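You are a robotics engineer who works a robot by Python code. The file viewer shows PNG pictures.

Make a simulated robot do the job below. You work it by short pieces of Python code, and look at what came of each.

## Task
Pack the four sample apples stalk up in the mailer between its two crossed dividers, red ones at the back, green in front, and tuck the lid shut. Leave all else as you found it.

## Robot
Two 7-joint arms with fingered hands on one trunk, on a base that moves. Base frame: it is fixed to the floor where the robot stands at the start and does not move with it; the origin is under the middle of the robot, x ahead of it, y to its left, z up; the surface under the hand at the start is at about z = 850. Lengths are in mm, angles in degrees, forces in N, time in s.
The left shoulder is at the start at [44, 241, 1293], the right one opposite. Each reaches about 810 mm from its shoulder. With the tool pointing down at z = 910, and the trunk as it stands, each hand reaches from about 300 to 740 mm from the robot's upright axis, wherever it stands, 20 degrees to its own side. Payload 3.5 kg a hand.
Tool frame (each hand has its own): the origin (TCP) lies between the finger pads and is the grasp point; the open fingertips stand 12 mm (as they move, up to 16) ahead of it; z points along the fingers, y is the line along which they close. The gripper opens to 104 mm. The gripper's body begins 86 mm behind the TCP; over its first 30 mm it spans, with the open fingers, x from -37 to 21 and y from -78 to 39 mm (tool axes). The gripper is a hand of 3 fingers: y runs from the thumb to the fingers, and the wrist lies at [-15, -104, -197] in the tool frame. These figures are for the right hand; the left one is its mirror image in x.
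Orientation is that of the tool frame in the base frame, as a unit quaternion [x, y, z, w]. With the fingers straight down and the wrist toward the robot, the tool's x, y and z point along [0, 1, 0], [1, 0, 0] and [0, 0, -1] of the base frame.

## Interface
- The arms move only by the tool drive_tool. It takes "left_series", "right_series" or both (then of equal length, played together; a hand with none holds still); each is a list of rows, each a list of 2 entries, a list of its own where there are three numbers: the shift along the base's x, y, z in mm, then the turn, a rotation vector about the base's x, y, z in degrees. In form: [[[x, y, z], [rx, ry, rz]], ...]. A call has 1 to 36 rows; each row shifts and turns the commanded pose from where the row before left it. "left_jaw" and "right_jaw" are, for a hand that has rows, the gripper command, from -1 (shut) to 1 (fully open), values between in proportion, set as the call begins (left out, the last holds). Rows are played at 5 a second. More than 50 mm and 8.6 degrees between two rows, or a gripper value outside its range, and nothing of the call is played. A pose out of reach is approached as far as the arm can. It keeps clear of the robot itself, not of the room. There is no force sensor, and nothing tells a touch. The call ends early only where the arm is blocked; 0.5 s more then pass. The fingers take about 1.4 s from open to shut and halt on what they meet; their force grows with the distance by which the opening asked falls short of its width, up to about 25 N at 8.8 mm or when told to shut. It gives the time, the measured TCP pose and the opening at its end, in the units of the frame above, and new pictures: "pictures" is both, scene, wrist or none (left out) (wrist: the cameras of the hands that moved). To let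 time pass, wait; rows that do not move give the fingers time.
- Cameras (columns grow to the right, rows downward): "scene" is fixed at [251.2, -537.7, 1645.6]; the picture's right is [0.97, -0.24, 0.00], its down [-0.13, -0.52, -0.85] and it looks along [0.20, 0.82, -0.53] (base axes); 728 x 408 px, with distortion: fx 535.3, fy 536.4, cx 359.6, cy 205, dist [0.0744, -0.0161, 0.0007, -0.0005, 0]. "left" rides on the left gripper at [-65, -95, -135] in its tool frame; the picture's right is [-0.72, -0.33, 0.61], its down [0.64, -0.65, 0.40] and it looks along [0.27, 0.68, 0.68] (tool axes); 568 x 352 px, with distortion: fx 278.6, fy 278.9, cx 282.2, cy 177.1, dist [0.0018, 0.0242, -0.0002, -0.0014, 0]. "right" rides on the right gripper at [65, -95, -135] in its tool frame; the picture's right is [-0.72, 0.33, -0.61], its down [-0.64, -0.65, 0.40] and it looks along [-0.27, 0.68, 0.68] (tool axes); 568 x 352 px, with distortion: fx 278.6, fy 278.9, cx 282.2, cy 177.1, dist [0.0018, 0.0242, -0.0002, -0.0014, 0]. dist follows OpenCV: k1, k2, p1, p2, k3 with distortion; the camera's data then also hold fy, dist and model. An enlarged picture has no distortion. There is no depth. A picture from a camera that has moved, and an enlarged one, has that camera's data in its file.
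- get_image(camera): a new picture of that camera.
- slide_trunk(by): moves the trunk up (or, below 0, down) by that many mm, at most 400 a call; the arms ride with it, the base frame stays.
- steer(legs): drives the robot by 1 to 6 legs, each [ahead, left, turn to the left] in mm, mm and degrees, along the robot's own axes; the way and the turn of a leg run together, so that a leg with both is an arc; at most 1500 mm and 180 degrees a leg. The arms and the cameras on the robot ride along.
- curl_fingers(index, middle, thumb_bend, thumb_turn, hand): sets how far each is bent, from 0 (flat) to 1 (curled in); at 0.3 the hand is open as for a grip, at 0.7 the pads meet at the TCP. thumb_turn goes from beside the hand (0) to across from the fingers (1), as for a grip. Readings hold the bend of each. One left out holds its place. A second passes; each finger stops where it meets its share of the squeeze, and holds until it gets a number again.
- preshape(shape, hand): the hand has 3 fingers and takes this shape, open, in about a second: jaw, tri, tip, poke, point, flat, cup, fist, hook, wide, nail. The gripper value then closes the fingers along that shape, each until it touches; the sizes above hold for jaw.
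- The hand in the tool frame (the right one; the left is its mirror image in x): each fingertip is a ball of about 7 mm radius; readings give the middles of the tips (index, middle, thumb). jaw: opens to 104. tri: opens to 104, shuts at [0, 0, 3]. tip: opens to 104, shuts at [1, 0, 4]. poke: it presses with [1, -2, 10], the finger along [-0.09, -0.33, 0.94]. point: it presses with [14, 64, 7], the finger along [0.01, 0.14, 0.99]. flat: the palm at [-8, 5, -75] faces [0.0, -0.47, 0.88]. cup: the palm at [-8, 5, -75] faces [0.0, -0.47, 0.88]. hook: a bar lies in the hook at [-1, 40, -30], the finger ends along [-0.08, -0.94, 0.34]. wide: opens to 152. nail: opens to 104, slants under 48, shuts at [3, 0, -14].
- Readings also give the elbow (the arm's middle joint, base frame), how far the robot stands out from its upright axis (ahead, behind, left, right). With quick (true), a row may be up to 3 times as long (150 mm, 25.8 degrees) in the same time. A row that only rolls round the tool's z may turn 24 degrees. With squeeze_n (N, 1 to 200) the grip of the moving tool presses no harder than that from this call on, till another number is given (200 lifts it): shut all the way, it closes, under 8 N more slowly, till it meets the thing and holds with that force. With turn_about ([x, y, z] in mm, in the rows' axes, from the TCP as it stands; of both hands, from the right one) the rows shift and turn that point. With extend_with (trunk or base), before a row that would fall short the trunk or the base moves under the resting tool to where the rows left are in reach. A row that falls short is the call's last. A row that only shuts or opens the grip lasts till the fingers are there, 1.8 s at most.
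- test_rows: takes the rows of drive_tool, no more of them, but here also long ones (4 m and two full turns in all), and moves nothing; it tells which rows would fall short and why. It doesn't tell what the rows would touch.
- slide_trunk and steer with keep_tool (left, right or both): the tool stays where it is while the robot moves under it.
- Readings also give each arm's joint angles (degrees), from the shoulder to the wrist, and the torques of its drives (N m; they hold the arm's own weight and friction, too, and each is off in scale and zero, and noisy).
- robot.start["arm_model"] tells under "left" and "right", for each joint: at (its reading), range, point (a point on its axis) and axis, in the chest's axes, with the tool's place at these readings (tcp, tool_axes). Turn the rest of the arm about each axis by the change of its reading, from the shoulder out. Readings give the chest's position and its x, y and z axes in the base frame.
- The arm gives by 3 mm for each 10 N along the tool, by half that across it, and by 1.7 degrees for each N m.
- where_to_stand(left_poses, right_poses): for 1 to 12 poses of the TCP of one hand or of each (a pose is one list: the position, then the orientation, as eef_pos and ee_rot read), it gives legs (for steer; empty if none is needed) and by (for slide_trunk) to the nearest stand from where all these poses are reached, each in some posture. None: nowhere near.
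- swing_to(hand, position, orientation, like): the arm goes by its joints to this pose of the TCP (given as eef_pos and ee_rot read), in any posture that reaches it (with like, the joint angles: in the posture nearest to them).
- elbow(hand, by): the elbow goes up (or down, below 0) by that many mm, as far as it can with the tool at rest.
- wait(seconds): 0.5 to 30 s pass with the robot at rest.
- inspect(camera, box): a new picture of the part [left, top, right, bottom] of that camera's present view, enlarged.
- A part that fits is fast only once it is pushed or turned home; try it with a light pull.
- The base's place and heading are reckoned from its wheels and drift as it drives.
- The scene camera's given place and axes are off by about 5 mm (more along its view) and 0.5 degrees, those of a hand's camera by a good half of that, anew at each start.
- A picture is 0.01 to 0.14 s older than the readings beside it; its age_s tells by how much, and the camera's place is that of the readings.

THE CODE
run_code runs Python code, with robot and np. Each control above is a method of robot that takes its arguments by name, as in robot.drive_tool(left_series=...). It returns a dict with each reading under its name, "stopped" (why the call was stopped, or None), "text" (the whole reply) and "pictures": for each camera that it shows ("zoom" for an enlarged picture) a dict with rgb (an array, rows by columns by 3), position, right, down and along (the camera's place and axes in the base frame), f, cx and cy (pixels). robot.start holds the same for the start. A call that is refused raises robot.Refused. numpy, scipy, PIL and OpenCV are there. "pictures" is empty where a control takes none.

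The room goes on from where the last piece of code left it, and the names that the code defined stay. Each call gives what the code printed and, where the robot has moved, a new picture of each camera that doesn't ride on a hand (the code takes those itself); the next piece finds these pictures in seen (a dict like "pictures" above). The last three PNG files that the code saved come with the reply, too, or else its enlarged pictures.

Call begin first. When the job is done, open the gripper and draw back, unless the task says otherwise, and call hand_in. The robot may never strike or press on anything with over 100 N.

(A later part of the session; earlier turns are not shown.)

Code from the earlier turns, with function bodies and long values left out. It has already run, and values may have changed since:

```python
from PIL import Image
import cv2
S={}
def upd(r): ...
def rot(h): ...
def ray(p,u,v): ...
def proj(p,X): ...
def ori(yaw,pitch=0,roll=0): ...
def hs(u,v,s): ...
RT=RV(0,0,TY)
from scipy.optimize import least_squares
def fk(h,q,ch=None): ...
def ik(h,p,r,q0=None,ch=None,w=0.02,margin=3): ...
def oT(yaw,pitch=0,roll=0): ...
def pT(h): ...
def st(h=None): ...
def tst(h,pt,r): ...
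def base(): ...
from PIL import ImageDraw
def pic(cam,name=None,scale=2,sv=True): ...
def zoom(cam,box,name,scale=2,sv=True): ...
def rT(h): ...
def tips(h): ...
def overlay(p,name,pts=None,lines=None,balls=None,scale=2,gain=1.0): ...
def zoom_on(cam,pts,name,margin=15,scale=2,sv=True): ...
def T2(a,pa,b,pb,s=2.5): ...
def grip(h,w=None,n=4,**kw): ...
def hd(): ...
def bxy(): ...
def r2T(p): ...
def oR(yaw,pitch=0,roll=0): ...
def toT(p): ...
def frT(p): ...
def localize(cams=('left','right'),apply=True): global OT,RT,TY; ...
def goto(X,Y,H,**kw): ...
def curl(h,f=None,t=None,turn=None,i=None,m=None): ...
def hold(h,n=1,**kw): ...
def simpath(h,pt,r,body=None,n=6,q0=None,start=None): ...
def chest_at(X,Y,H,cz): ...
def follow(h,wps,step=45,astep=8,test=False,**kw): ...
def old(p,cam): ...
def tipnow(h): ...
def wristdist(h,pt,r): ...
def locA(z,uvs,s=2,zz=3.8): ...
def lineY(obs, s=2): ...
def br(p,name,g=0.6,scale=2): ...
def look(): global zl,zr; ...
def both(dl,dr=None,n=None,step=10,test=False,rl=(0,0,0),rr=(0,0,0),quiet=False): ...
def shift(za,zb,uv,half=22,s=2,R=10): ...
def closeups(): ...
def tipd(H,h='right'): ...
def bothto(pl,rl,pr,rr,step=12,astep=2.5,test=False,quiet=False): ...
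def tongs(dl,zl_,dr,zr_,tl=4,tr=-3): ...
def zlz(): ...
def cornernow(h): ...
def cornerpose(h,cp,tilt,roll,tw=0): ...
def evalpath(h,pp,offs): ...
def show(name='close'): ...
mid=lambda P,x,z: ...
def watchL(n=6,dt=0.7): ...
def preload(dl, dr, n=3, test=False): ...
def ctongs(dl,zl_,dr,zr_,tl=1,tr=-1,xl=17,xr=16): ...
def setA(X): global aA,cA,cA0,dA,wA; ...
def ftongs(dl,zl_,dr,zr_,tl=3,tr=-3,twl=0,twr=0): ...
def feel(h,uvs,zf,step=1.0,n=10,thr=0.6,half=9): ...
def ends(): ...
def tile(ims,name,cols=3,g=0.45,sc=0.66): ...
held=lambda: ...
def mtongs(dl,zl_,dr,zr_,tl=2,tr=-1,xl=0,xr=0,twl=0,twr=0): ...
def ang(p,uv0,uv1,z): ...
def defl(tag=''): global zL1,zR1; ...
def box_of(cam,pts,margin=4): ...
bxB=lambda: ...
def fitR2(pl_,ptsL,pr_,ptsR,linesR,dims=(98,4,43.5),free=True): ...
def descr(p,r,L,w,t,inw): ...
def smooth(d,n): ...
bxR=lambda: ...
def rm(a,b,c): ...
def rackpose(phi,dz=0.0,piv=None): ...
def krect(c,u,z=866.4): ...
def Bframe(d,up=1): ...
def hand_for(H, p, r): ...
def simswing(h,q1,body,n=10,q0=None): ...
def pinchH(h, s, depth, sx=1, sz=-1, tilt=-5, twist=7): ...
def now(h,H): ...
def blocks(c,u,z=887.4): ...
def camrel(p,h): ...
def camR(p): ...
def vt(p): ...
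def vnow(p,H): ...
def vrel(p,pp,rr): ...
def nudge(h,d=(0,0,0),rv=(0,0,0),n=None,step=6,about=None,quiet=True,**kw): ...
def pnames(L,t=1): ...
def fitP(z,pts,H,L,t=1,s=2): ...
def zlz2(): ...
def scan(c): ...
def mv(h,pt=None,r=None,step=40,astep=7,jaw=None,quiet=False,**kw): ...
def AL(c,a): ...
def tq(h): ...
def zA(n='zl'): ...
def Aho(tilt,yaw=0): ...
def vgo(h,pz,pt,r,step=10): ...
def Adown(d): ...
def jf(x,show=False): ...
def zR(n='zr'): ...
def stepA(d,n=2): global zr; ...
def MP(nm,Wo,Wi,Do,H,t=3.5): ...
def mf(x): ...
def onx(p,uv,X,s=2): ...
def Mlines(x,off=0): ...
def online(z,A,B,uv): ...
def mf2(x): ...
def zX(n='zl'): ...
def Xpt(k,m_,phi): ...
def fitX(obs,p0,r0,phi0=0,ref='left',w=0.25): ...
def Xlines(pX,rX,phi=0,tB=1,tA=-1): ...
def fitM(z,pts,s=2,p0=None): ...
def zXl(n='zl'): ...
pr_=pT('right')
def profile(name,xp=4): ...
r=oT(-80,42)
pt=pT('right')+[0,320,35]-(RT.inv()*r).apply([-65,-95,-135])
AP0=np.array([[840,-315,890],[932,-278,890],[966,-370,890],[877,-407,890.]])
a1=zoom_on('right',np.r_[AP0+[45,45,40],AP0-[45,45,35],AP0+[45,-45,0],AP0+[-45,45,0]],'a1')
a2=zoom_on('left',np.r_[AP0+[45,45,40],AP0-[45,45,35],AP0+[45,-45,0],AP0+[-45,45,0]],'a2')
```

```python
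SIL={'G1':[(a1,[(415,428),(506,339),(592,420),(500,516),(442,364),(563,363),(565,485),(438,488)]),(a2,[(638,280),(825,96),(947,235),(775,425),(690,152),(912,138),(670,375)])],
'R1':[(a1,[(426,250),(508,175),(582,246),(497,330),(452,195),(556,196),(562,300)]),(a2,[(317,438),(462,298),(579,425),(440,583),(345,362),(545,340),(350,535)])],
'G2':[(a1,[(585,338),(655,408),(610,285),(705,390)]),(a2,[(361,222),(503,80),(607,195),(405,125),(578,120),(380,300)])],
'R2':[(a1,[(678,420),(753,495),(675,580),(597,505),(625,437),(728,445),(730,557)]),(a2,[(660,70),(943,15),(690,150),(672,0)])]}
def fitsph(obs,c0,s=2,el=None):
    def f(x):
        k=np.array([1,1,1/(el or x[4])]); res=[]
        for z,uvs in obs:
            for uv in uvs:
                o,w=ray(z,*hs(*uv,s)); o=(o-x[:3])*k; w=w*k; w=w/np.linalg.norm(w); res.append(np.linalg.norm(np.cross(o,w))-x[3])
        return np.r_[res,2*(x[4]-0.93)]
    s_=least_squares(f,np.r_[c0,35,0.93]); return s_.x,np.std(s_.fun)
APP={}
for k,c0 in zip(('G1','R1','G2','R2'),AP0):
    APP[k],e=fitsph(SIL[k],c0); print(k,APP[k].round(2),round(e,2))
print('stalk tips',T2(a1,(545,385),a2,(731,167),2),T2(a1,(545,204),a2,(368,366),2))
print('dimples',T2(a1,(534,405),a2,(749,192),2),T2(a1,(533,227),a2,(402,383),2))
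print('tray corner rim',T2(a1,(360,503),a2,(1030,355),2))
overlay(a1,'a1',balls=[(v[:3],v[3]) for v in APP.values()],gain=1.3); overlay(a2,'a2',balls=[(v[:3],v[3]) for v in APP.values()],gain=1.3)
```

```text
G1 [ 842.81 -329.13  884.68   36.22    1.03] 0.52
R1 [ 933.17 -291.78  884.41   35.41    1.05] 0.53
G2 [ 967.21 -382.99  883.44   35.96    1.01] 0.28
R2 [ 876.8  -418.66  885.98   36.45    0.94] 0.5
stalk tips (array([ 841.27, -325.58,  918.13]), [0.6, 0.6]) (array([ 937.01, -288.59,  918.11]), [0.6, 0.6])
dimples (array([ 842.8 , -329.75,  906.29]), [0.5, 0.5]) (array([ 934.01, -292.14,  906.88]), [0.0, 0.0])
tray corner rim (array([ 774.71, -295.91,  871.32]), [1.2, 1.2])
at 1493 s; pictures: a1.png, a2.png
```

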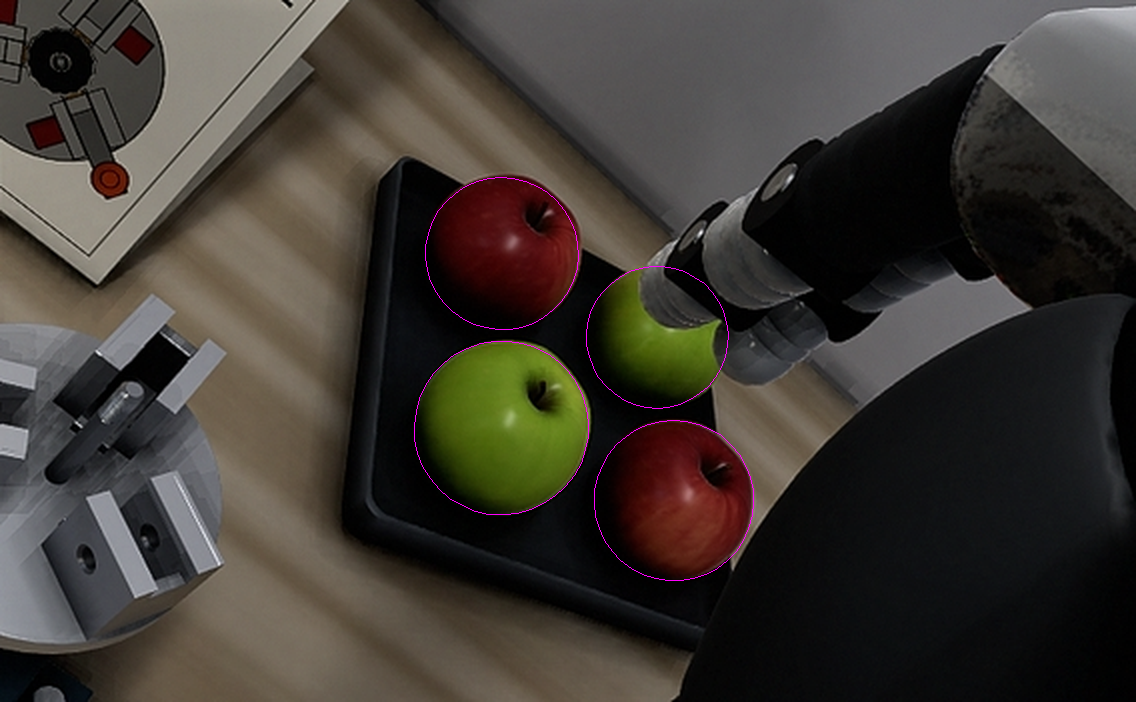

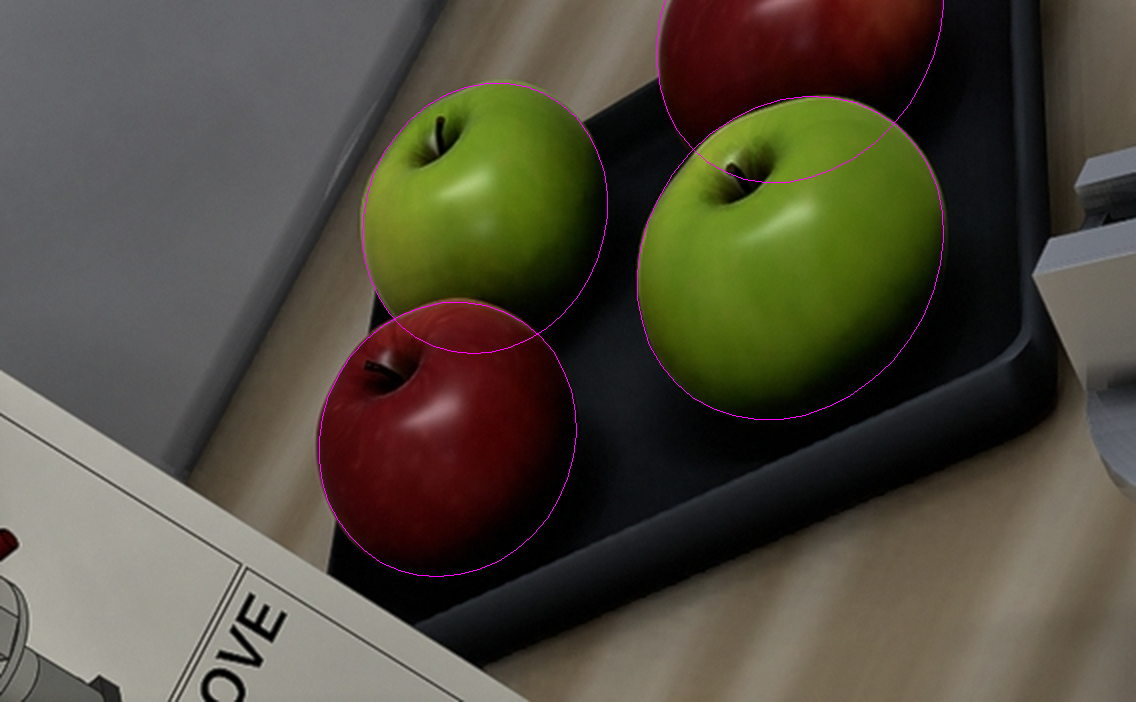

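```python
from scipy.optimize import differential_evolution, minimize
def handcaps(a,shape,h='right'):
    if shape=='jaw':
        F=[([6,a,4],[9,47-(42-a)*0.75,-9],[11,47-(42-a)*0.35,-35],[13,28,-80]),([-11,a,4],[-16,52.5-(42-a)*0.83,-8],[-19,59-(42-a)*0.45,-36],[-17,32,-80])]
    else:
        F=[([0,a,4],[4,45.5-(42-a)*0.75,-10],[8,45.5-(42-a)*0.35,-36],[13,28,-80]),([-9,-4,-47],[-11,1,-31],[-14,30,-30],[-17,30,-80])]
    P_=[];R_=[]
    for f in F:
        f=np.array(f,float)
        for i in range(3):
            for t in np.linspace(0,1,5): P_.append(f[i]+(f[i+1]-f[i])*t); R_.append(7+min(1,(i+t)*1.0)*0.8)
    f=np.array([[0,-a,3],[0,-47.5+(40-a)*0.75,-18],[0,-44+(40-a)*0.3,-52],[0,-35,-85]],float)
    for i in range(3):
        for t in np.linspace(0,1,5): P_.append(f[i]+(f[i+1]-f[i])*t); R_.append([8,9,11,16][i]+([9,11,16][i]-[8,9,11][i])*t)
    for p,r in (([0,0,-100],30),([-8,-35,-118],32),([-15,-65,-145],42),([-15,-104,-197],52),([65,-95,-135],25)): P_.append(p);R_.append(r)
    P_=np.array(P_,float)
    if h=='left': P_[:,0]*=-1
    return P_,np.array(R_)
def boxes(cx=3.5,cy=0,lid=True):
    B=[((85.5,-105,0),(89,105,82.4)),((-89,-105,0),(-85.5,105,81)),((-89,97.6,0),(89,105,82.4)),((-89,-105,0),(89,-97.6,82.4)),((cx-81,cy-1.9,3),(cx+81,cy+1.9,71.3)),((cx-1.9,cy-91,3),(cx+1.9,cy+91,71.3))]
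    if lid: B.append(((85.5,-168,82),(89,168,340)))
    return np.array(B,float)
def sdist(P_,R_,B):
    d=np.maximum(B[None,:,0]-P_[:,None],P_[:,None]-B[None,:,1]); return np.linalg.norm(np.maximum(d,0),axis=2)+np.minimum(d.max(2),0)-R_[:,None]
def clear(x,lam,hh,shape,h='right',opn=2,lid=True,det=False,B=None):
    a=42.3*np.cos(np.radians(lam)); d=3.5+42.3*np.sin(np.radians(lam)); P_,R_=handcaps(a+opn,shape,h); r=ori(*x[2:5]); c=np.array([x[0],x[1],3.3+28.5+hh]); B=boxes(lid=lid) if B is None else B
    W_=c+r.apply(P_-[0,0,d]); D=sdist(W_,R_,B); Da=sdist(c[None],np.array([36.]),B)
    if det: return D,Da,c-r.apply([0,0,d])
    return min(D.min(),Da.min())
def best(cell,lam,hh,shape,yr,h='right',tl=15,lid=True):
    bx=(41,50) if cell[0]=='b' else (-50,-34); by=(37,62) if cell[1]=='l' else (-62,-37)
    s=differential_evolution(lambda x:-clear(x,lam,hh,shape,h,lid=lid),[bx,by,yr,(-tl,tl),(-tl,tl)],seed=1,popsize=10,maxiter=45,polish=False); return s.x.round(1),round(-s.fun,1)
import time; t00=time.time()
for shape in ('jaw','tip'):
    for lam,hh in ((25,0),(30,0),(30,6)):
        print(shape,lam,hh,'br',best('br',lam,hh,shape,(-20,130)),'fr',best('fr',lam,hh,shape,(-70,130)))
print(time.time()-t00)
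```

```text
jaw 25 0 br (array([ 44.6, -37. ,  86.3, -14.9, -14.1]), np.float64(-2.4)) fr (array([-44.5, -50.2,  54.6,   4.8,  -4.4]), np.float64(-1.4))
jaw 30 0 br (array([ 47.7, -51.2,  58.4,   6.6, -12. ]), np.float64(-1.4)) fr (array([-46. , -48.5,  53.8,   5. ,  -0.8]), np.float64(-0.3))
jaw 30 6 br (array([ 48.6, -46.1,  58.9,  12.1, -10.6]), np.float64(-0.6)) fr (array([-38.6, -44.7,  53.2,  11.8,  -4.2]), np.float64(1.2))
tip 25 0 br (array([ 47.3, -55.1,  50.5,  -4.4,  -6.3]), np.float64(1.6)) fr (array([-42.1, -52.6, -51.9,  -0.2,   0.5]), np.float64(4.5))
tip 30 0 br (array([ 46.6, -58.7,  49.9,  -7.2,  -8.9]), np.float64(2.9)) fr (array([-43.4, -53.7, -51.9,   0.2,  -2. ]), np.float64(5.5))
tip 30 6 br (array([ 45.6, -57.6,  50.4,  -7. ,  -8.7]), np.float64(3.9)) fr (array([-42.8, -48.7, -52.9,  -3.7,   1.5]), np.float64(6.7))
17.519731998443604
at 1493 s; pictures: none, as the robot has not moved
```

```python
for cell in ('fr','fl','br','bl'):
    for lam in (18,25):
        print(cell,lam,'+',best(cell,lam,0,'tip',(30,75),tl=10),' vertical',best(cell,lam,0,'tip',(30,75),tl=0.01),' -',best(cell,lam,0,'tip',(-75,-30),tl=10))
for XYH,cz in (((200,30,15),1164),((200,0,12),1164),((200,10,15),1120)):
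    ch=chest_at(*XYH,cz); print(XYH,cz)
    for k,yw in (('G1',-15),('R1',15),('R2',-15),('G2',-10)):
        q,e=ik('right',frT(np.r_[APP[k][:2],890]),oT(yw),[80,30,-80,50,90,-60,0],ch); print('  ',k,q.round(),round(e,1),toT(fk('right',q,ch)[2])[[3,5]].round().tolist())
```

```text
fr 18 + (array([-38.1, -47.5,  46. ,   3.2,   1.3]), np.float64(3.4))  vertical (array([-38.7, -50. ,  45.7,  -0. ,  -0. ]), np.float64(3.4))  - (array([-42.5, -50.7, -52. ,  -3.1,   2.7]), np.float64(3.5))
fr 25 + (array([-41.2, -48.5,  45.6,  -1.6,   4.1]), np.float64(4.7))  vertical (array([-38.9, -49.7,  46.1,   0. ,  -0. ]), np.float64(4.5))  - (array([-44.9, -46.8, -52.4,  -7.5,   2.2]), np.float64(4.4))
fl 18 + (array([-38.4,  53.9,  45.6,   4.9,   3.9]), np.float64(3.5))  vertical (array([-38.7,  48.9,  45.2,  -0. ,  -0. ]), np.float64(3.1))  - (array([-41.6,  49.2, -52. ,  -2.9,   4.3]), np.float64(3.7))
fl 25 + (array([-41.3,  54.5,  45.7,   2.1,   7.9]), np.float64(4.7))  vertical (array([-38.7,  48.9,  45.2,  -0. ,   0. ]), np.float64(4.2))  - (array([-41.5,  49.7, -52.3,  -3. ,   4.3]), np.float64(4.6))
br 18 + (array([ 48.3, -48. ,  50.7,   3.3,  -0.4]), np.float64(1.2))  vertical (array([ 45.3, -49.6,  51.6,   0. ,  -0. ]), np.float64(0.4))  - (array([ 47.2, -50.4, -55.3,  -1.3,   6.6]), np.float64(1.9))
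br 25 + (array([ 47.7, -56.3,  50.2,  -5.4,  -7.4]), np.float64(1.8))  vertical (array([ 44.7, -49.3,  52.7,   0. ,   0. ]), np.float64(1.3))  - (array([ 45.2, -46.1, -55.3,  -5.9,   7. ]), np.float64(2.9))
bl 18 + (array([48.1, 54.4, 50.4,  6.7,  2.7]), np.float64(1.1))  vertical (array([45.5, 49.4, 51.1,  0. , -0. ]), np.float64(0.2))  - (array([ 47.4,  49.7, -55.1,  -2.1,   7.2]), np.float64(2.0))
bl 25 + (array([48.2, 52.1, 49.9,  3.5, -0.4]), np.float64(1.3))  vertical (array([44.9, 49.4, 51.8, -0. , -0. ]), np.float64(0.9))  - (array([ 45.2,  55.2, -54.9,  -8.5,   9.5]), np.float64(3.2))
(200, 30, 15) 1164
   G1 [ 76.  79. -77.  97.  53. -58.  59.] 0.0 [[492.0, -442.0, 1133.0], [738.0, -317.0, 1087.0]]
   R1 [ 82.  61. -76.  63.  82. -48.   1.] 0.0 [[562.0, -382.0, 1116.0], [836.0, -333.0, 1087.0]]
   R2 [ 78.  78. -78.  76.  66. -49.  37.] 0.0 [[498.0, -438.0, 1134.0], [772.0, -406.0, 1087.0]]
   G2 [ 86.  55. -80.  41.  77. -47.  14.] 0.0 [[585.0, -354.0, 1120.0], [862.0, -380.0, 1087.0]]
(200, 0, 12) 1164
   G1 [ 76.  71. -74.  97.  49. -64.  62.] 0.0 [[501.0, -463.0, 1118.0], [738.0, -317.0, 1087.0]]
   R1 [ 84.  54. -78.  62.  78. -49.   6.] 0.0 [[566.0, -400.0, 1113.0], [836.0, -333.0, 1087.0]]
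   R2 [ 79.  71. -76.  78.  61. -53.  43.] 0.0 [[501.0, -465.0, 1124.0], [772.0, -406.0, 1087.0]]
   G2 [ 88.  48. -82.  42.  73. -48.  20.] 0.0 [[584.0, -376.0, 1120.0], [862.0, -380.0, 1087.0]]
(200, 10, 15) 1120
   G1 [ 83.  82. -73. 104.  55. -67.  60.] 0.0 [[500.0, -463.0, 1099.0], [738.0, -317.0, 1087.0]]
   R1 [ 88.  65. -74.  73.  78. -54.   9.] 0.0 [[568.0, -412.0, 1086.0], [836.0, -333.0, 1087.0]]
   R2 [ 84.  82. -74.  85.  65. -57.  40.] 0.0 [[498.0, -464.0, 1101.0], [772.0, -406.0, 1087.0]]
   G2 [ 91.  61. -77.  56.  70. -55.  24.] 0.0 [[582.0, -397.0, 1090.0], [862.0, -380.0, 1087.0]]
at 1493 s; pictures: none, as the robot has not moved
```

```python
mv('left',r2T([440,190,1090]),oR(-40,10))
goto(130,26,15); goto(195,30,15)
r=upd(robot.slide_trunk(by=-72,keep_tool='both')); print(r['stopped']); base(); st(); hold('left',1); localize(); base()
g=np.r_[APP['G1'][:2],1040]; simpath('right',g,oT(-15)); tst('right',g,oT(-15))
```

```text
left T [ 604.5  100.3 1091.7] ypr [-54.4  10.2   0.3] w 26.7 q [82, 70, -67, 132, 74, -56, 25] elb [ 439.  479. 1218.] stop None
base T [131.87  25.95] 14.363582371670436 out [571.0, 240.0, 583.0, 533.0] chest z 1238.0
base T [195.28  28.02] 15.063582371670435 out [571.0, 240.0, 583.0, 533.0] chest z 1238.7
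None
base T [195.6   28.06] 15.063582371670435 out [571.0, 240.0, 584.0, 529.0] chest z 1168.3
left T [ 566.5  330.1 1092.5] ypr [-24.4  10.2   0.2] w 26.7 q [93, 69, -59, 132, 86, -67, 26] elb [ 257.  580. 1167.] stop None
right T [ 719.    -1.6 1131.6] ypr [30.1 10.1  0.3] w 97.3 q [102, 51, -62, 124, 69, -88, 55] elb [ 590. -337. 1191.] stop None
drift [ 0.31 -4.67  0.25 -0.5 ] n [2330, 2455] rms 0.24447415287811936
base T [195.91  23.39] 15.309688277111466 out [571.0, 240.0, 584.0, 529.0] chest z 1168.2
[98, 58, -60, 124, 68, -88, 54] 0.0 elb [ 572. -373. 1175.] wr [ 625. -126. 1296.] 
[94, 65, -58, 122, 67, -87, 53] 0.0 elb [ 549. -400. 1166.] wr [ 643. -164. 1284.] 
[90, 71, -57, 118, 66, -86, 51] 0.0 elb [ 528. -419. 1161.] wr [ 663. -202. 1273.] 
[86, 75, -56, 113, 64, -85, 50] 0.0 elb [ 511. -432. 1158.] wr [ 686. -239. 1261.] 
[83, 77, -55, 106, 63, -83, 48] 0.0 elb [ 502. -438. 1155.] wr [ 711. -278. 1249.] 
[81, 77, -55, 96, 61, -82, 46] 0.0 elb [ 501. -439. 1152.] wr [ 738. -317. 1237.] 
every row is in reach
right fingertips at the last pose, as now bent (base frame): [[658.0, -697.0, 1036.0], [648.0, -711.0, 1035.0], [565.0, -625.0, 1039.0]]
at 1505 s; pictures: scene
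```

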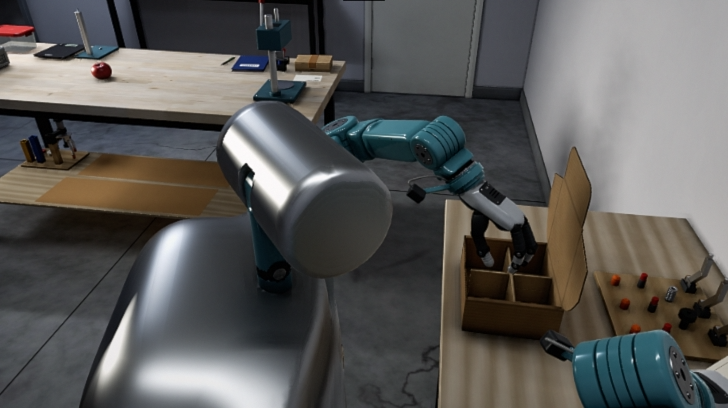

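```python
upd(robot.preshape(shape='tip',hand='right'))
mv('right',[715,-250,1110],oT(0,5)); mv('right',g,oT(-15)); mv('right',g-[0,0,70],oT(-15),step=20); hold('right',2)
def aballs(keys=None): return [(APP[k][:3],APP[k][3]) for k in (keys or APP)]
pr=pic('right','pr',sv=False); overlay(pr,'pr',balls=aballs(),gain=1.3)
a2=zoom_on('left',np.r_[AP0+[45,45,100],AP0-[45,45,35],AP0+[45,-45,0],AP0+[-45,45,0]],'a2'); overlay(a2,'a2',balls=aballs(),pts=tips('right'),gain=1.3)
```

```text
right T [ 713.7 -250.3 1109.7] ypr [-0.1  4.8 -0.1] w 98.5 q [95, 90, -55, 129, 75, -89, 52] elb [ 440. -471. 1179.] stop None
right T [ 842.5 -328.9 1040. ] ypr [-15.1   0.2   0.2] w 98.5 q [93, 78, -68, 96, 63, -80, 47] elb [ 498. -440. 1163.] stop None
right T [ 843.5 -328.9  969.9] ypr [-15.   -0.2  -0.2] w 98.5 q [85, 80, -72, 98, 59, -70, 52] elb [ 495. -445. 1150.] stop None
at 1513 s; pictures: scene, pr.png, a2.png
```

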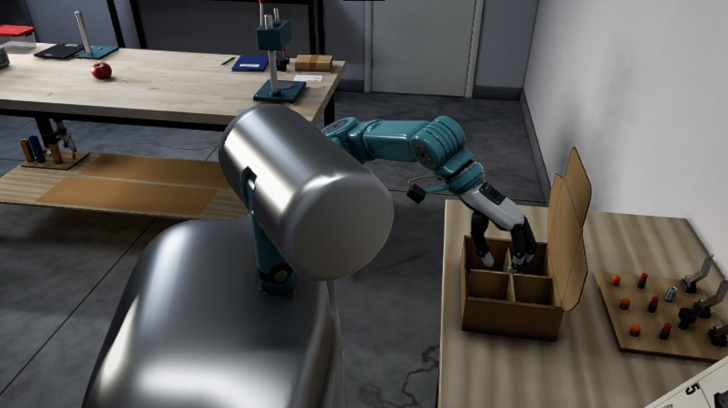

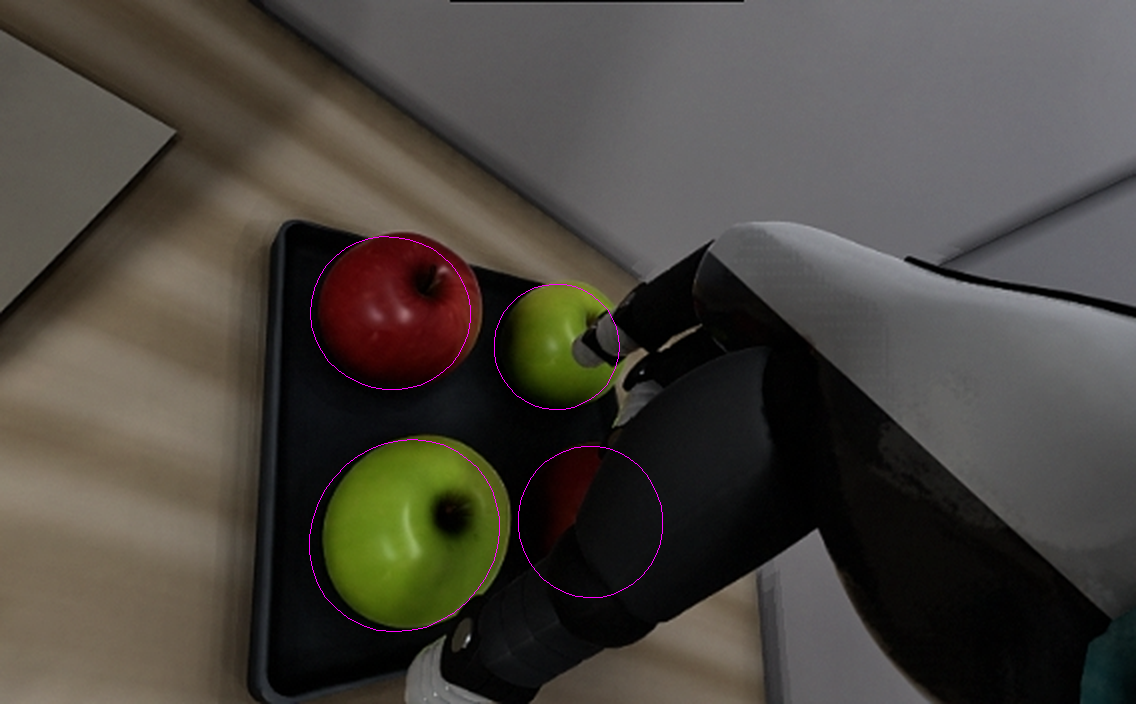

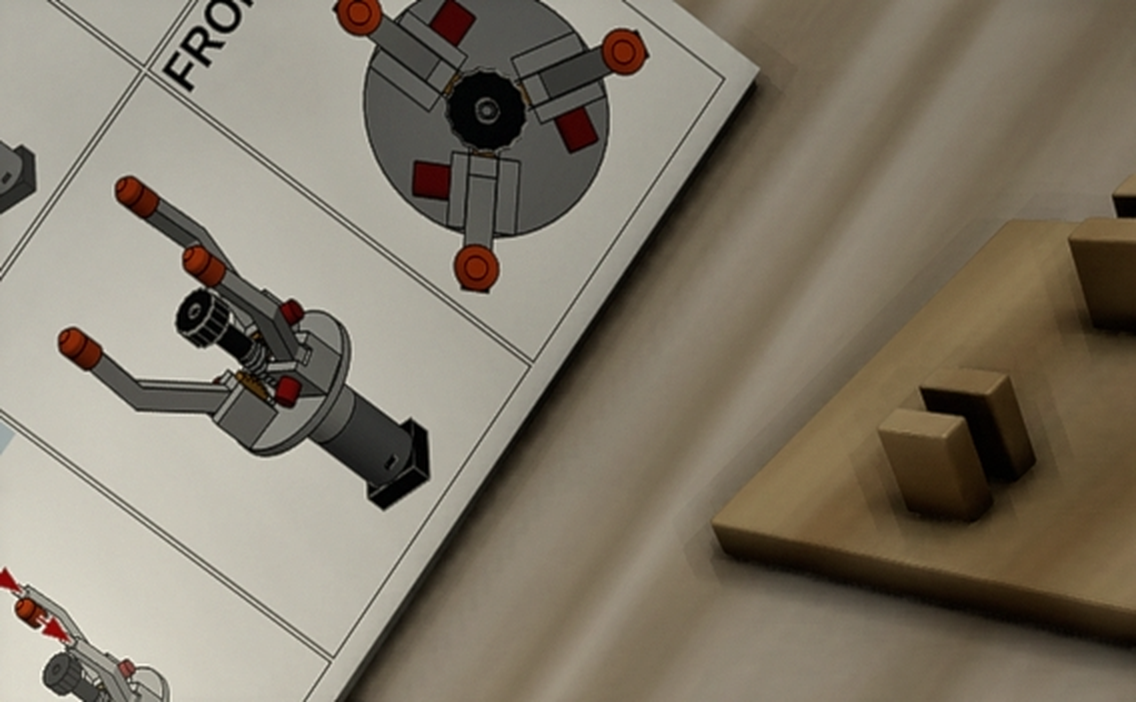

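```python
def amask(z,col):
    im=cv2.GaussianBlur(z['rgb'].astype(np.float32),(0,0),0.8); R_,G_,B_=im[...,0],im[...,1],im[...,2]; s=R_+G_+B_+12
    return ((G_-B_)/s>0.17)&(G_>0.95*R_) if col=='G' else ((R_-G_)/s>0.2)&(R_>1.7*G_)
def acontour(z,col,c,R=36):
    m=amask(z,col).astype(np.uint8); m=cv2.morphologyEx(m,cv2.MORPH_OPEN,np.ones((3,3)))
    cs,_=cv2.findContours(m,cv2.RETR_EXTERNAL,cv2.CHAIN_APPROX_NONE)
    if not cs: return np.zeros((0,3)),np.zeros((0,2))
    uv=np.concatenate([k[:,0] for k in cs]).astype(float)[::2]; H_,W_=m.shape
    uv=uv[(uv[:,0]>1)&(uv[:,1]>4)&(uv[:,0]<W_-2)&(uv[:,1]<H_-2)]
    w=np.array([ray(z,*u)[1] for u in uv]); w/=np.linalg.norm(w,axis=1)[:,None]
    d=np.linalg.norm(np.cross(np.array(c)-z['position'],w),axis=1); k=np.abs(d-R)<10
    return w[k],uv[k]
def fitapple(zs,col,c0,zsd=0.7,Rsd=0.5,R0_=35.8,show=None,z0=None):
    c=np.array(c0[:3],float); z0=c[2] if z0 is None else z0; x=np.r_[c,R0_]
    for it,fs in enumerate((3,1.2,0.6)):
        C=[(z,)+acontour(z,col,x[:3]) for z in zs]
        def f(x): return np.concatenate([np.linalg.norm(np.cross(x[:3]-z['position'],w),axis=1)-x[3] for z,w,uv in C])
        for j in range(6):
            r=f(x); wt=1/(1+(r/fs)**2); wt*=np.sqrt(12/max((wt**2).sum(),1))
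            x=least_squares(lambda x:np.r_[wt*f(x),(x[2]-z0)/zsd*0.6,(x[3]-R0_)/Rsd*0.6],x).x
    r=f(x); print('apple',col,x.round(1),'inliers',int((np.abs(r)<1).sum()),'of',len(r))
    if show:
        for i,z in enumerate(zs): overlay(z,show+str(i),balls=[(x[:3],x[3])],gain=1.4)
    return x
zr=zoom('right',[100,100,380,352],'zr',sv=False)
for k in ('G1','R1'): APP[k]=fitapple([zr],k[0],APP[k])
overlay(zr,'zr',balls=aballs(['G1','R1']),gain=1.4); Image.fromarray((amask(zr,'G')*128+amask(zr,'R')*255).astype(np.uint8)).save('mask.png')
```

```text
apple G [ 845.6 -333.1  884.9   36.6] inliers 181 of 193
apple R [ 936.9 -294.6  884.4   35.9] inliers 142 of 159
at 1513 s; pictures: zr.png, mask.png
```

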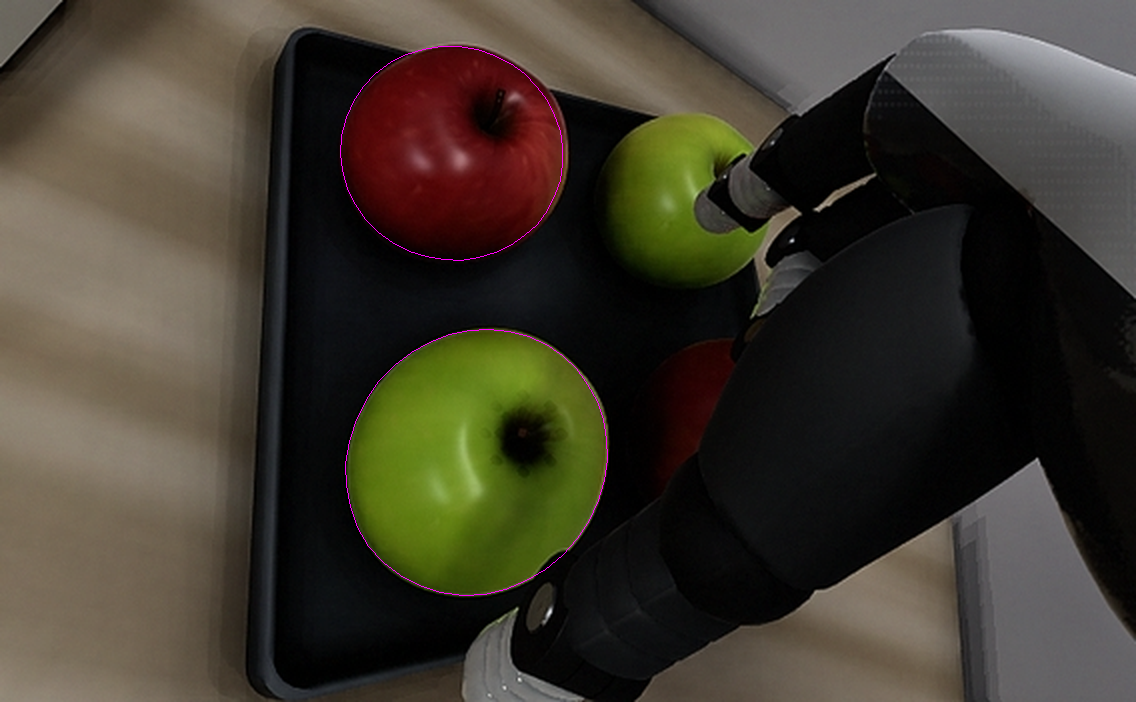

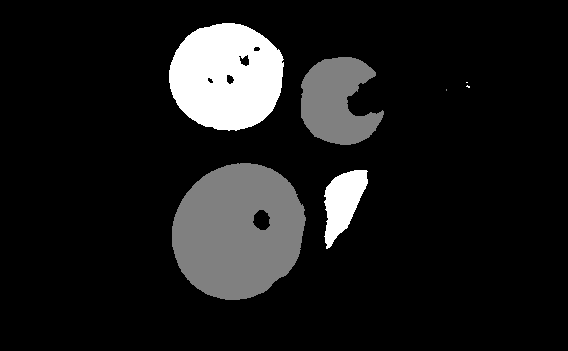

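```python
def zP(n='zr'): return zoom('right',[100,100,380,352],n,sv=False)
DG=3.5+42.3*np.sin(np.radians(22))
za=zr; c=APP['G1'][:3]
grip('right',92,n=1)
vgo('right',zr,c+[0,0,DG+22],oT(-15),step=12); hold('right',1); zr=zP(); APP['G1']=fitapple([za,zr],'G',APP['G1'],zsd=2)
vgo('right',zr,APP['G1'][:3]+[0,0,DG],oT(-15),step=8); hold('right',1); zb=zr; zr=zP(); x=fitapple([zr],'G',APP['G1'],R0_=APP['G1'][3],Rsd=0.2,zsd=1.5,show='ap')
t_,r_=vt(zr); print('apple in tool',r_.inv().apply(x[:3]-t_),S['right_fingertips'])
```

```text
right w 92.3 [[-0.1, 47.3, 6.0], [-8.0, -3.6, -49.2], [0.3, -50.4, 4.1]] [0.38, 0.94, 0.34, 0.98] None
apple G [ 844.4 -331.3  886.2   36.3] inliers 245 of 401
apple G [ 844.5 -332.9  886.2   36.3] inliers 140 of 185
apple in tool [-0.04 -0.82 19.51] [[0.5, 53.7, 3.9], [-8.6, -4.0, -47.1], [-0.1, -53.7, 3.1]]
at 1516 s; pictures: scene, ap0.png
```

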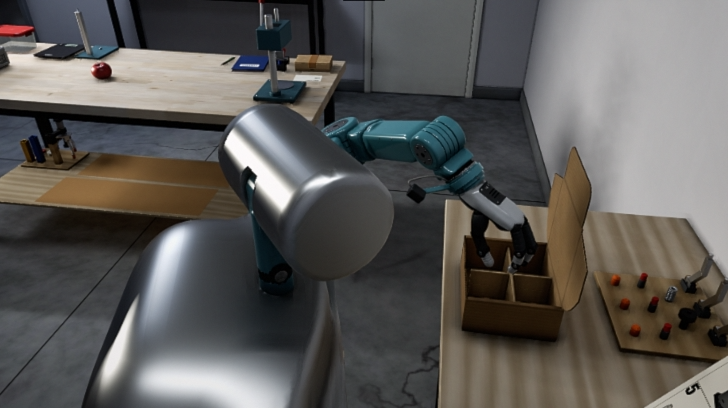

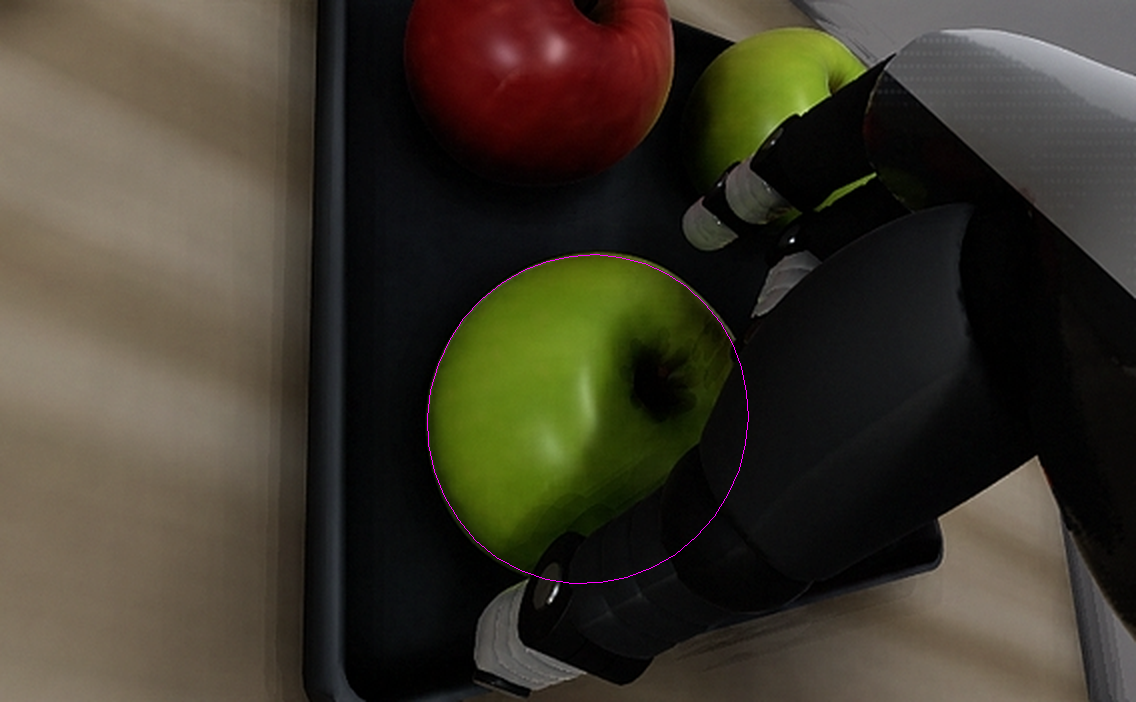

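```python
def inhand_apple(col,Hc,R_,show=None,z=None):
    z=z or zP(); t_,r_=vt(z); x=fitapple([z],col,t_+r_.apply(Hc),R0_=R_,Rsd=0.1,zsd=5,show=show); H=r_.inv().apply(x[:3]-t_); print('   in tool',H.round(1),'w',S['right_gripper_width'],S['right_fingertips'][0],S['right_fingertips'][2]); return H,z
grip('right',None,n=6,squeeze_n=8)
HAp,z0=inhand_apple('G',[0,0,19.5],36.3)
nudge('right',[0,0,15],step=3); hold('right',2)
HAp,z1=inhand_apple('G',HAp,36.3,'ap'); print(shift(z0,z1,(662,380),half=25))
upd(robot.wait(seconds=5)); HAp,z2=inhand_apple('G',HAp,36.3); print(shift(z1,z2,(662,380),half=25))
```

```text
right w 59.6 [[-0.7, 34.5, 4.0], [-8.4, -2.9, -58.3], [-0.3, -39.9, 2.1]] [0.49, 1.0, 0.44, 1.0] None
apple G [ 844.1 -330.7  887.2   36.3] inliers 144 of 186
   in tool [-0.2 -0.1 20.8] w 59.6 [-0.7, 34.5, 4.0] [-0.3, -39.9, 2.1]
apple G [ 844.5 -331.5  900.5   36.3] inliers 146 of 187
   in tool [-0.3 -0.1 21.3] w 59.6 [-0.7, 34.5, 4.0] [0.6, -39.6, 2.6]
[-0.59  0.18  0.99]
apple G [ 844.5 -331.3  900.1   36.3] inliers 139 of 189
   in tool [-0.2  0.  21.6] w 56.8 [-0.7, 34.5, 4.0] [0.6, -39.6, 2.6]
[ 0.57 -1.19  0.99]
at 1526 s; pictures: scene, ap0.png
```

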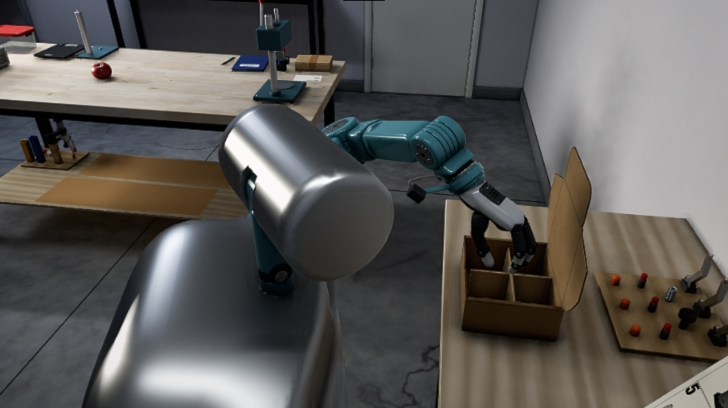

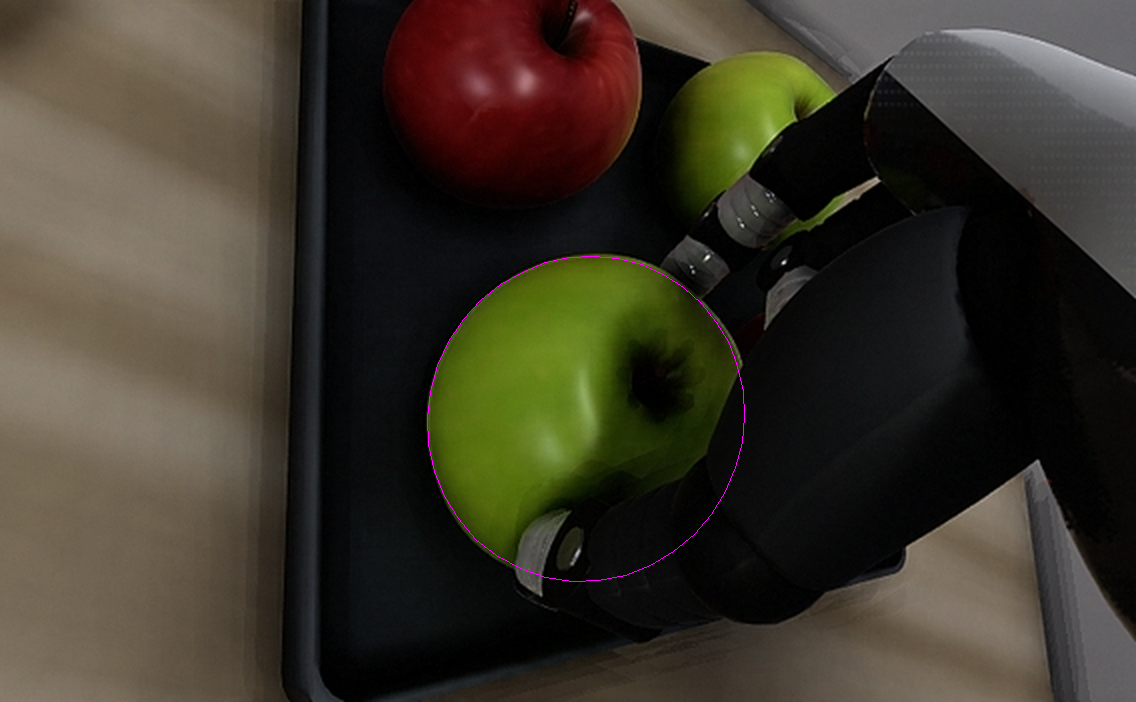

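```python
nudge('right',[0,0,-7],n=2)
curl('right',i=0.56,t=0.52); hold('right',2)
HAp,z1=inhand_apple('G',HAp,36.3)
upd(robot.wait(seconds=10)); HAp,z2=inhand_apple('G',HAp,36.3); print(shift(z1,z2,(662,380),half=25))
rows=[[[0,0,18],[0,0,0]],[[0,0,-18],[0,0,0]],[[0,0,18],[0,0,0]],[[0,0,-18],[0,0,0]],[[8,-8,0],[0,0,0]],[[-8,8,0],[0,0,0]],[[8,8,0],[0,0,0]],[[-8,-8,0],[0,0,0]],[[0,0,0],[0,0,0]]]
upd(robot.drive_tool(right_series=rows)); hold('right',2)
HAp,z3=inhand_apple('G',HAp,36.3,'ap'); print(shift(z2,z3,(662,380),half=25))
```

```text
right curl {'index': 0.56, 'thumb_bend': 0.52} [[2.3, 35.4, 5.9], [-8.3, -2.1, -59.5], [-0.2, -38.2, 3.0]] [0.48, 1.0, 0.47, 1.0]
apple G [ 845.  -330.4  887.6   36.3] inliers 167 of 210
   in tool [ 1.2  1.1 28.4] w 51.0 [3.3, 33.0, 4.8] [-0.9, -32.5, 2.8]
apple G [ 845.8 -331.   886.8   36.3] inliers 171 of 212
   in tool [ 1.4  2.1 30.2] w 49.0 [4.0, 32.0, 4.9] [-1.2, -31.5, 4.4]
[-1.81 -2.04  0.98]
apple G [ 847.2 -329.9  886.1   36.3] inliers 177 of 213
   in tool [ 1.   1.3 34.7] w 37.5 [5.3, 25.4, 2.9] [-1.6, -27.0, 2.9]
[-6.05  4.86  0.98]
at 1541 s; pictures: scene, ap0.png
```

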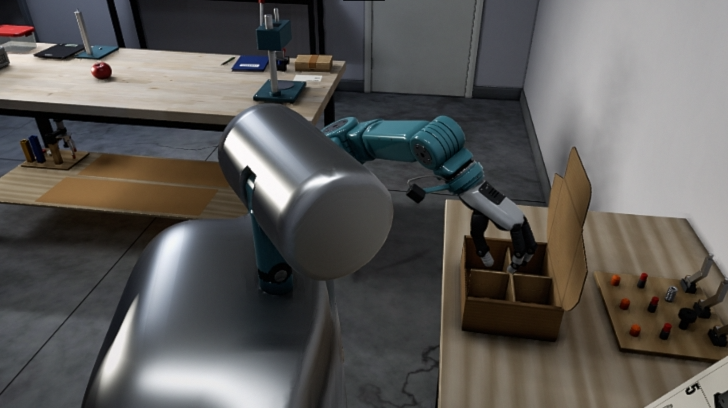

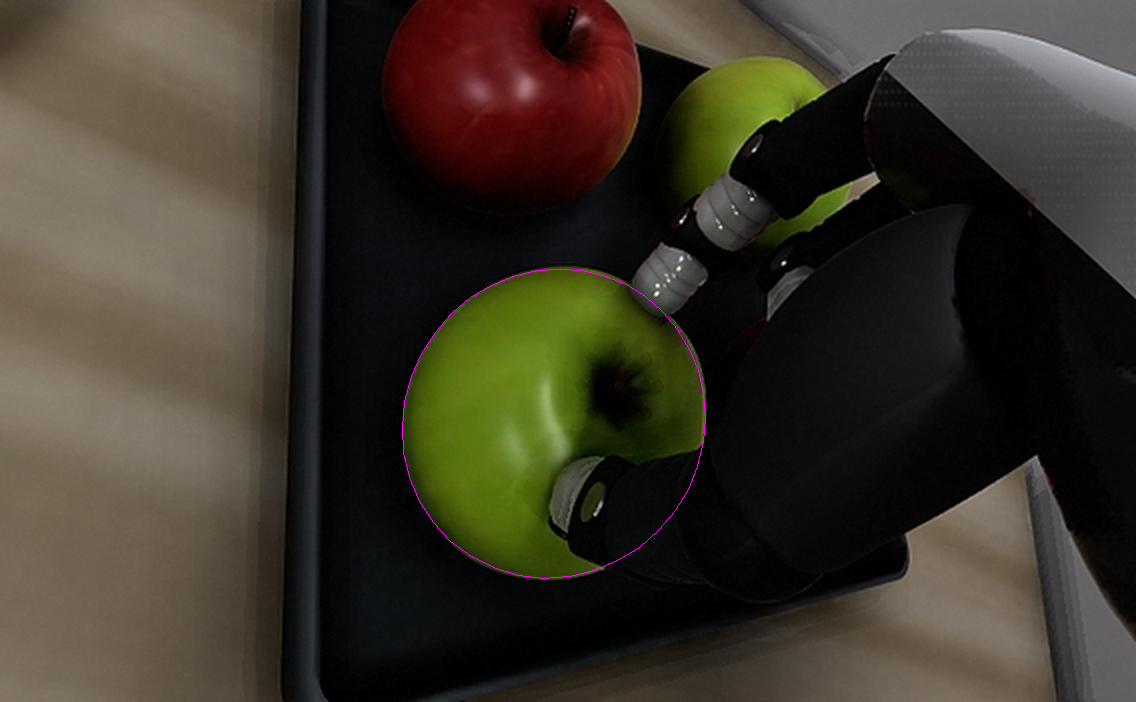

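```python
grip('right',92,n=3); nudge('right',[0,0,35],step=12); upd(robot.preshape(shape='jaw',hand='right'))
mv('left',[500,540,1100],oT(-35,10))
def pick3(k,yaw,w=95):
    global zr
    hold('right',1); za=zP(); APP[k]=fitapple([za],k[0],APP[k],z0=886)
    vgo('right',za,np.r_[APP[k][:2],925],oT(yaw),step=12); hold('right',1); zr=zP(); APP[k]=fitapple([zr],k[0],APP[k],z0=886)
    vgo('right',zr,np.r_[APP[k][:2],888],oT(yaw),step=8); hold('right',1)
    H,z=inhand_apple(k[0],[0,0,2],APP[k][3],'ap'); return H
grip('right',95,n=2)
HAp=pick3('G1',-20)
```

```text
right w 92.5 [[0.0, 54.4, 4.8], [-9.5, -3.9, -48.0], [0.6, -53.9, 2.8]] [0.34, 0.93, 0.33, 0.98] None
left T [ 499.9  540.1 1102.3] ypr [-34.9  10.   -0.1] w 26.7 q [84, 92, -53, 100, 125, -74, -40] elb [ 141.  573. 1173.] stop None
right w 95.4 [[5.9, 55.7, 3.4], [-10.7, 57.3, 3.6], [-0.3, -55.0, 2.1]] [0.33, 0.32, 0.34, 0.98] None
apple G [ 848.3 -330.2  886.2   36.2] inliers 189 of 204
apple G [ 847.6 -329.4  886.1   36. ] inliers 164 of 206
apple G [ 849.2 -331.3  885.4   36. ] inliers 135 of 175
   in tool [-0.1 -0.2  2.1] w 95.6 [5.9, 55.7, 3.4] [0.1, -55.3, 3.2]
at 1551 s; pictures: scene, ap0.png
```

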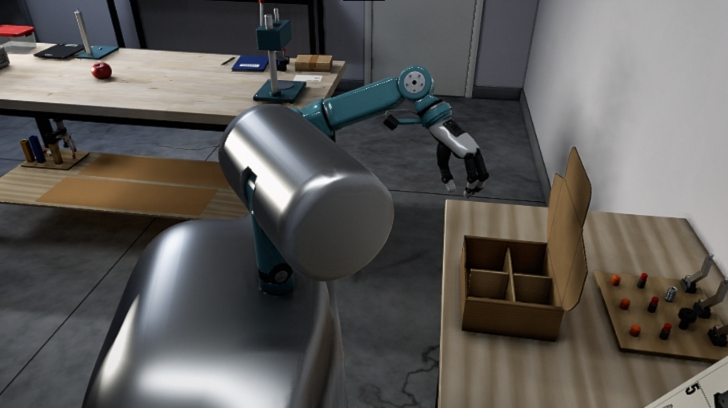

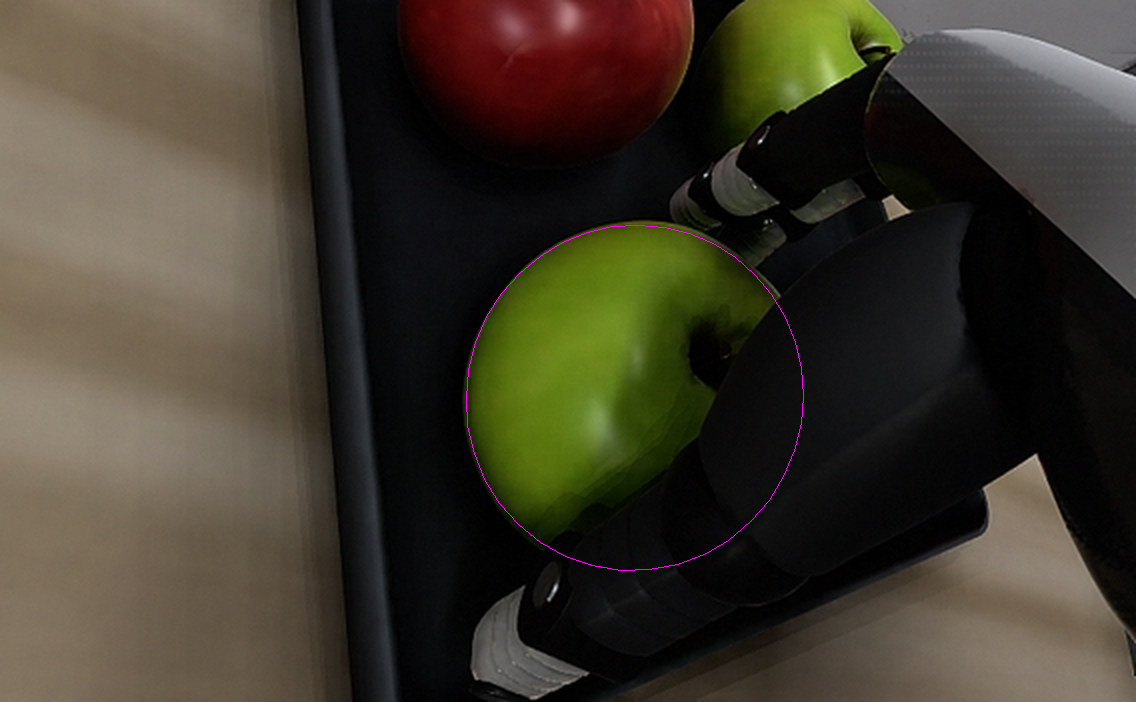

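```python
grip('right',None,n=6,squeeze_n=9)
HAp,z0=inhand_apple('G',HAp,36.2); zpick=pT('right')[2]
nudge('right',[0,0,20],step=5); hold('right',2); HAp,z1=inhand_apple('G',HAp,36.2)
upd(robot.wait(seconds=4)); HAp,z1=inhand_apple('G',HAp,36.2,'ap')
STG={'G1':(590,280),'R1':(700,220),'G2':(580,160),'R2':(690,100)}
def route(k): 
    p=pT('right'); return [([p[0],p[1],1000],rot('right')),([800,-310,1065],oT(-10)),([730,-250,1070],oT(0)),([680,-60,1060],oT(25)),([STG[k][0],STG[k][1],990],oT(50))]
follow('right',route('G1'),step=30,test=True)
```

```text
right w 65.9 [[6.2, 39.0, 3.9], [-11.4, 37.4, 4.5], [1.0, -42.3, 2.8]] [0.46, 0.46, 0.44, 0.99] None
apple G [ 851.4 -332.7  884.    36.2] inliers 137 of 165
   in tool [-0.6  2.3  3.7] w 65.9 [6.2, 39.0, 3.9] [1.0, -42.3, 2.8]
apple G [ 850.9 -333.6  905.3   36.2] inliers 135 of 166
   in tool [-0.9  1.5  3.3] w 66.3 [6.5, 37.9, 3.5] [-1.1, -42.1, 3.7]
apple G [ 850.9 -333.6  905.1   36.2] inliers 136 of 166
   in tool [-0.9  1.5  3.2] w 66.3 [6.5, 37.9, 3.5] [0.0, -42.0, 3.1]
every row is in reach
right fingertips at the last pose, as now bent (base frame): [[681.0, 15.0, 986.0], [688.0, 0.0, 986.0], [611.0, -23.0, 988.0]]
at 1559 s; pictures: scene, ap0.png
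```

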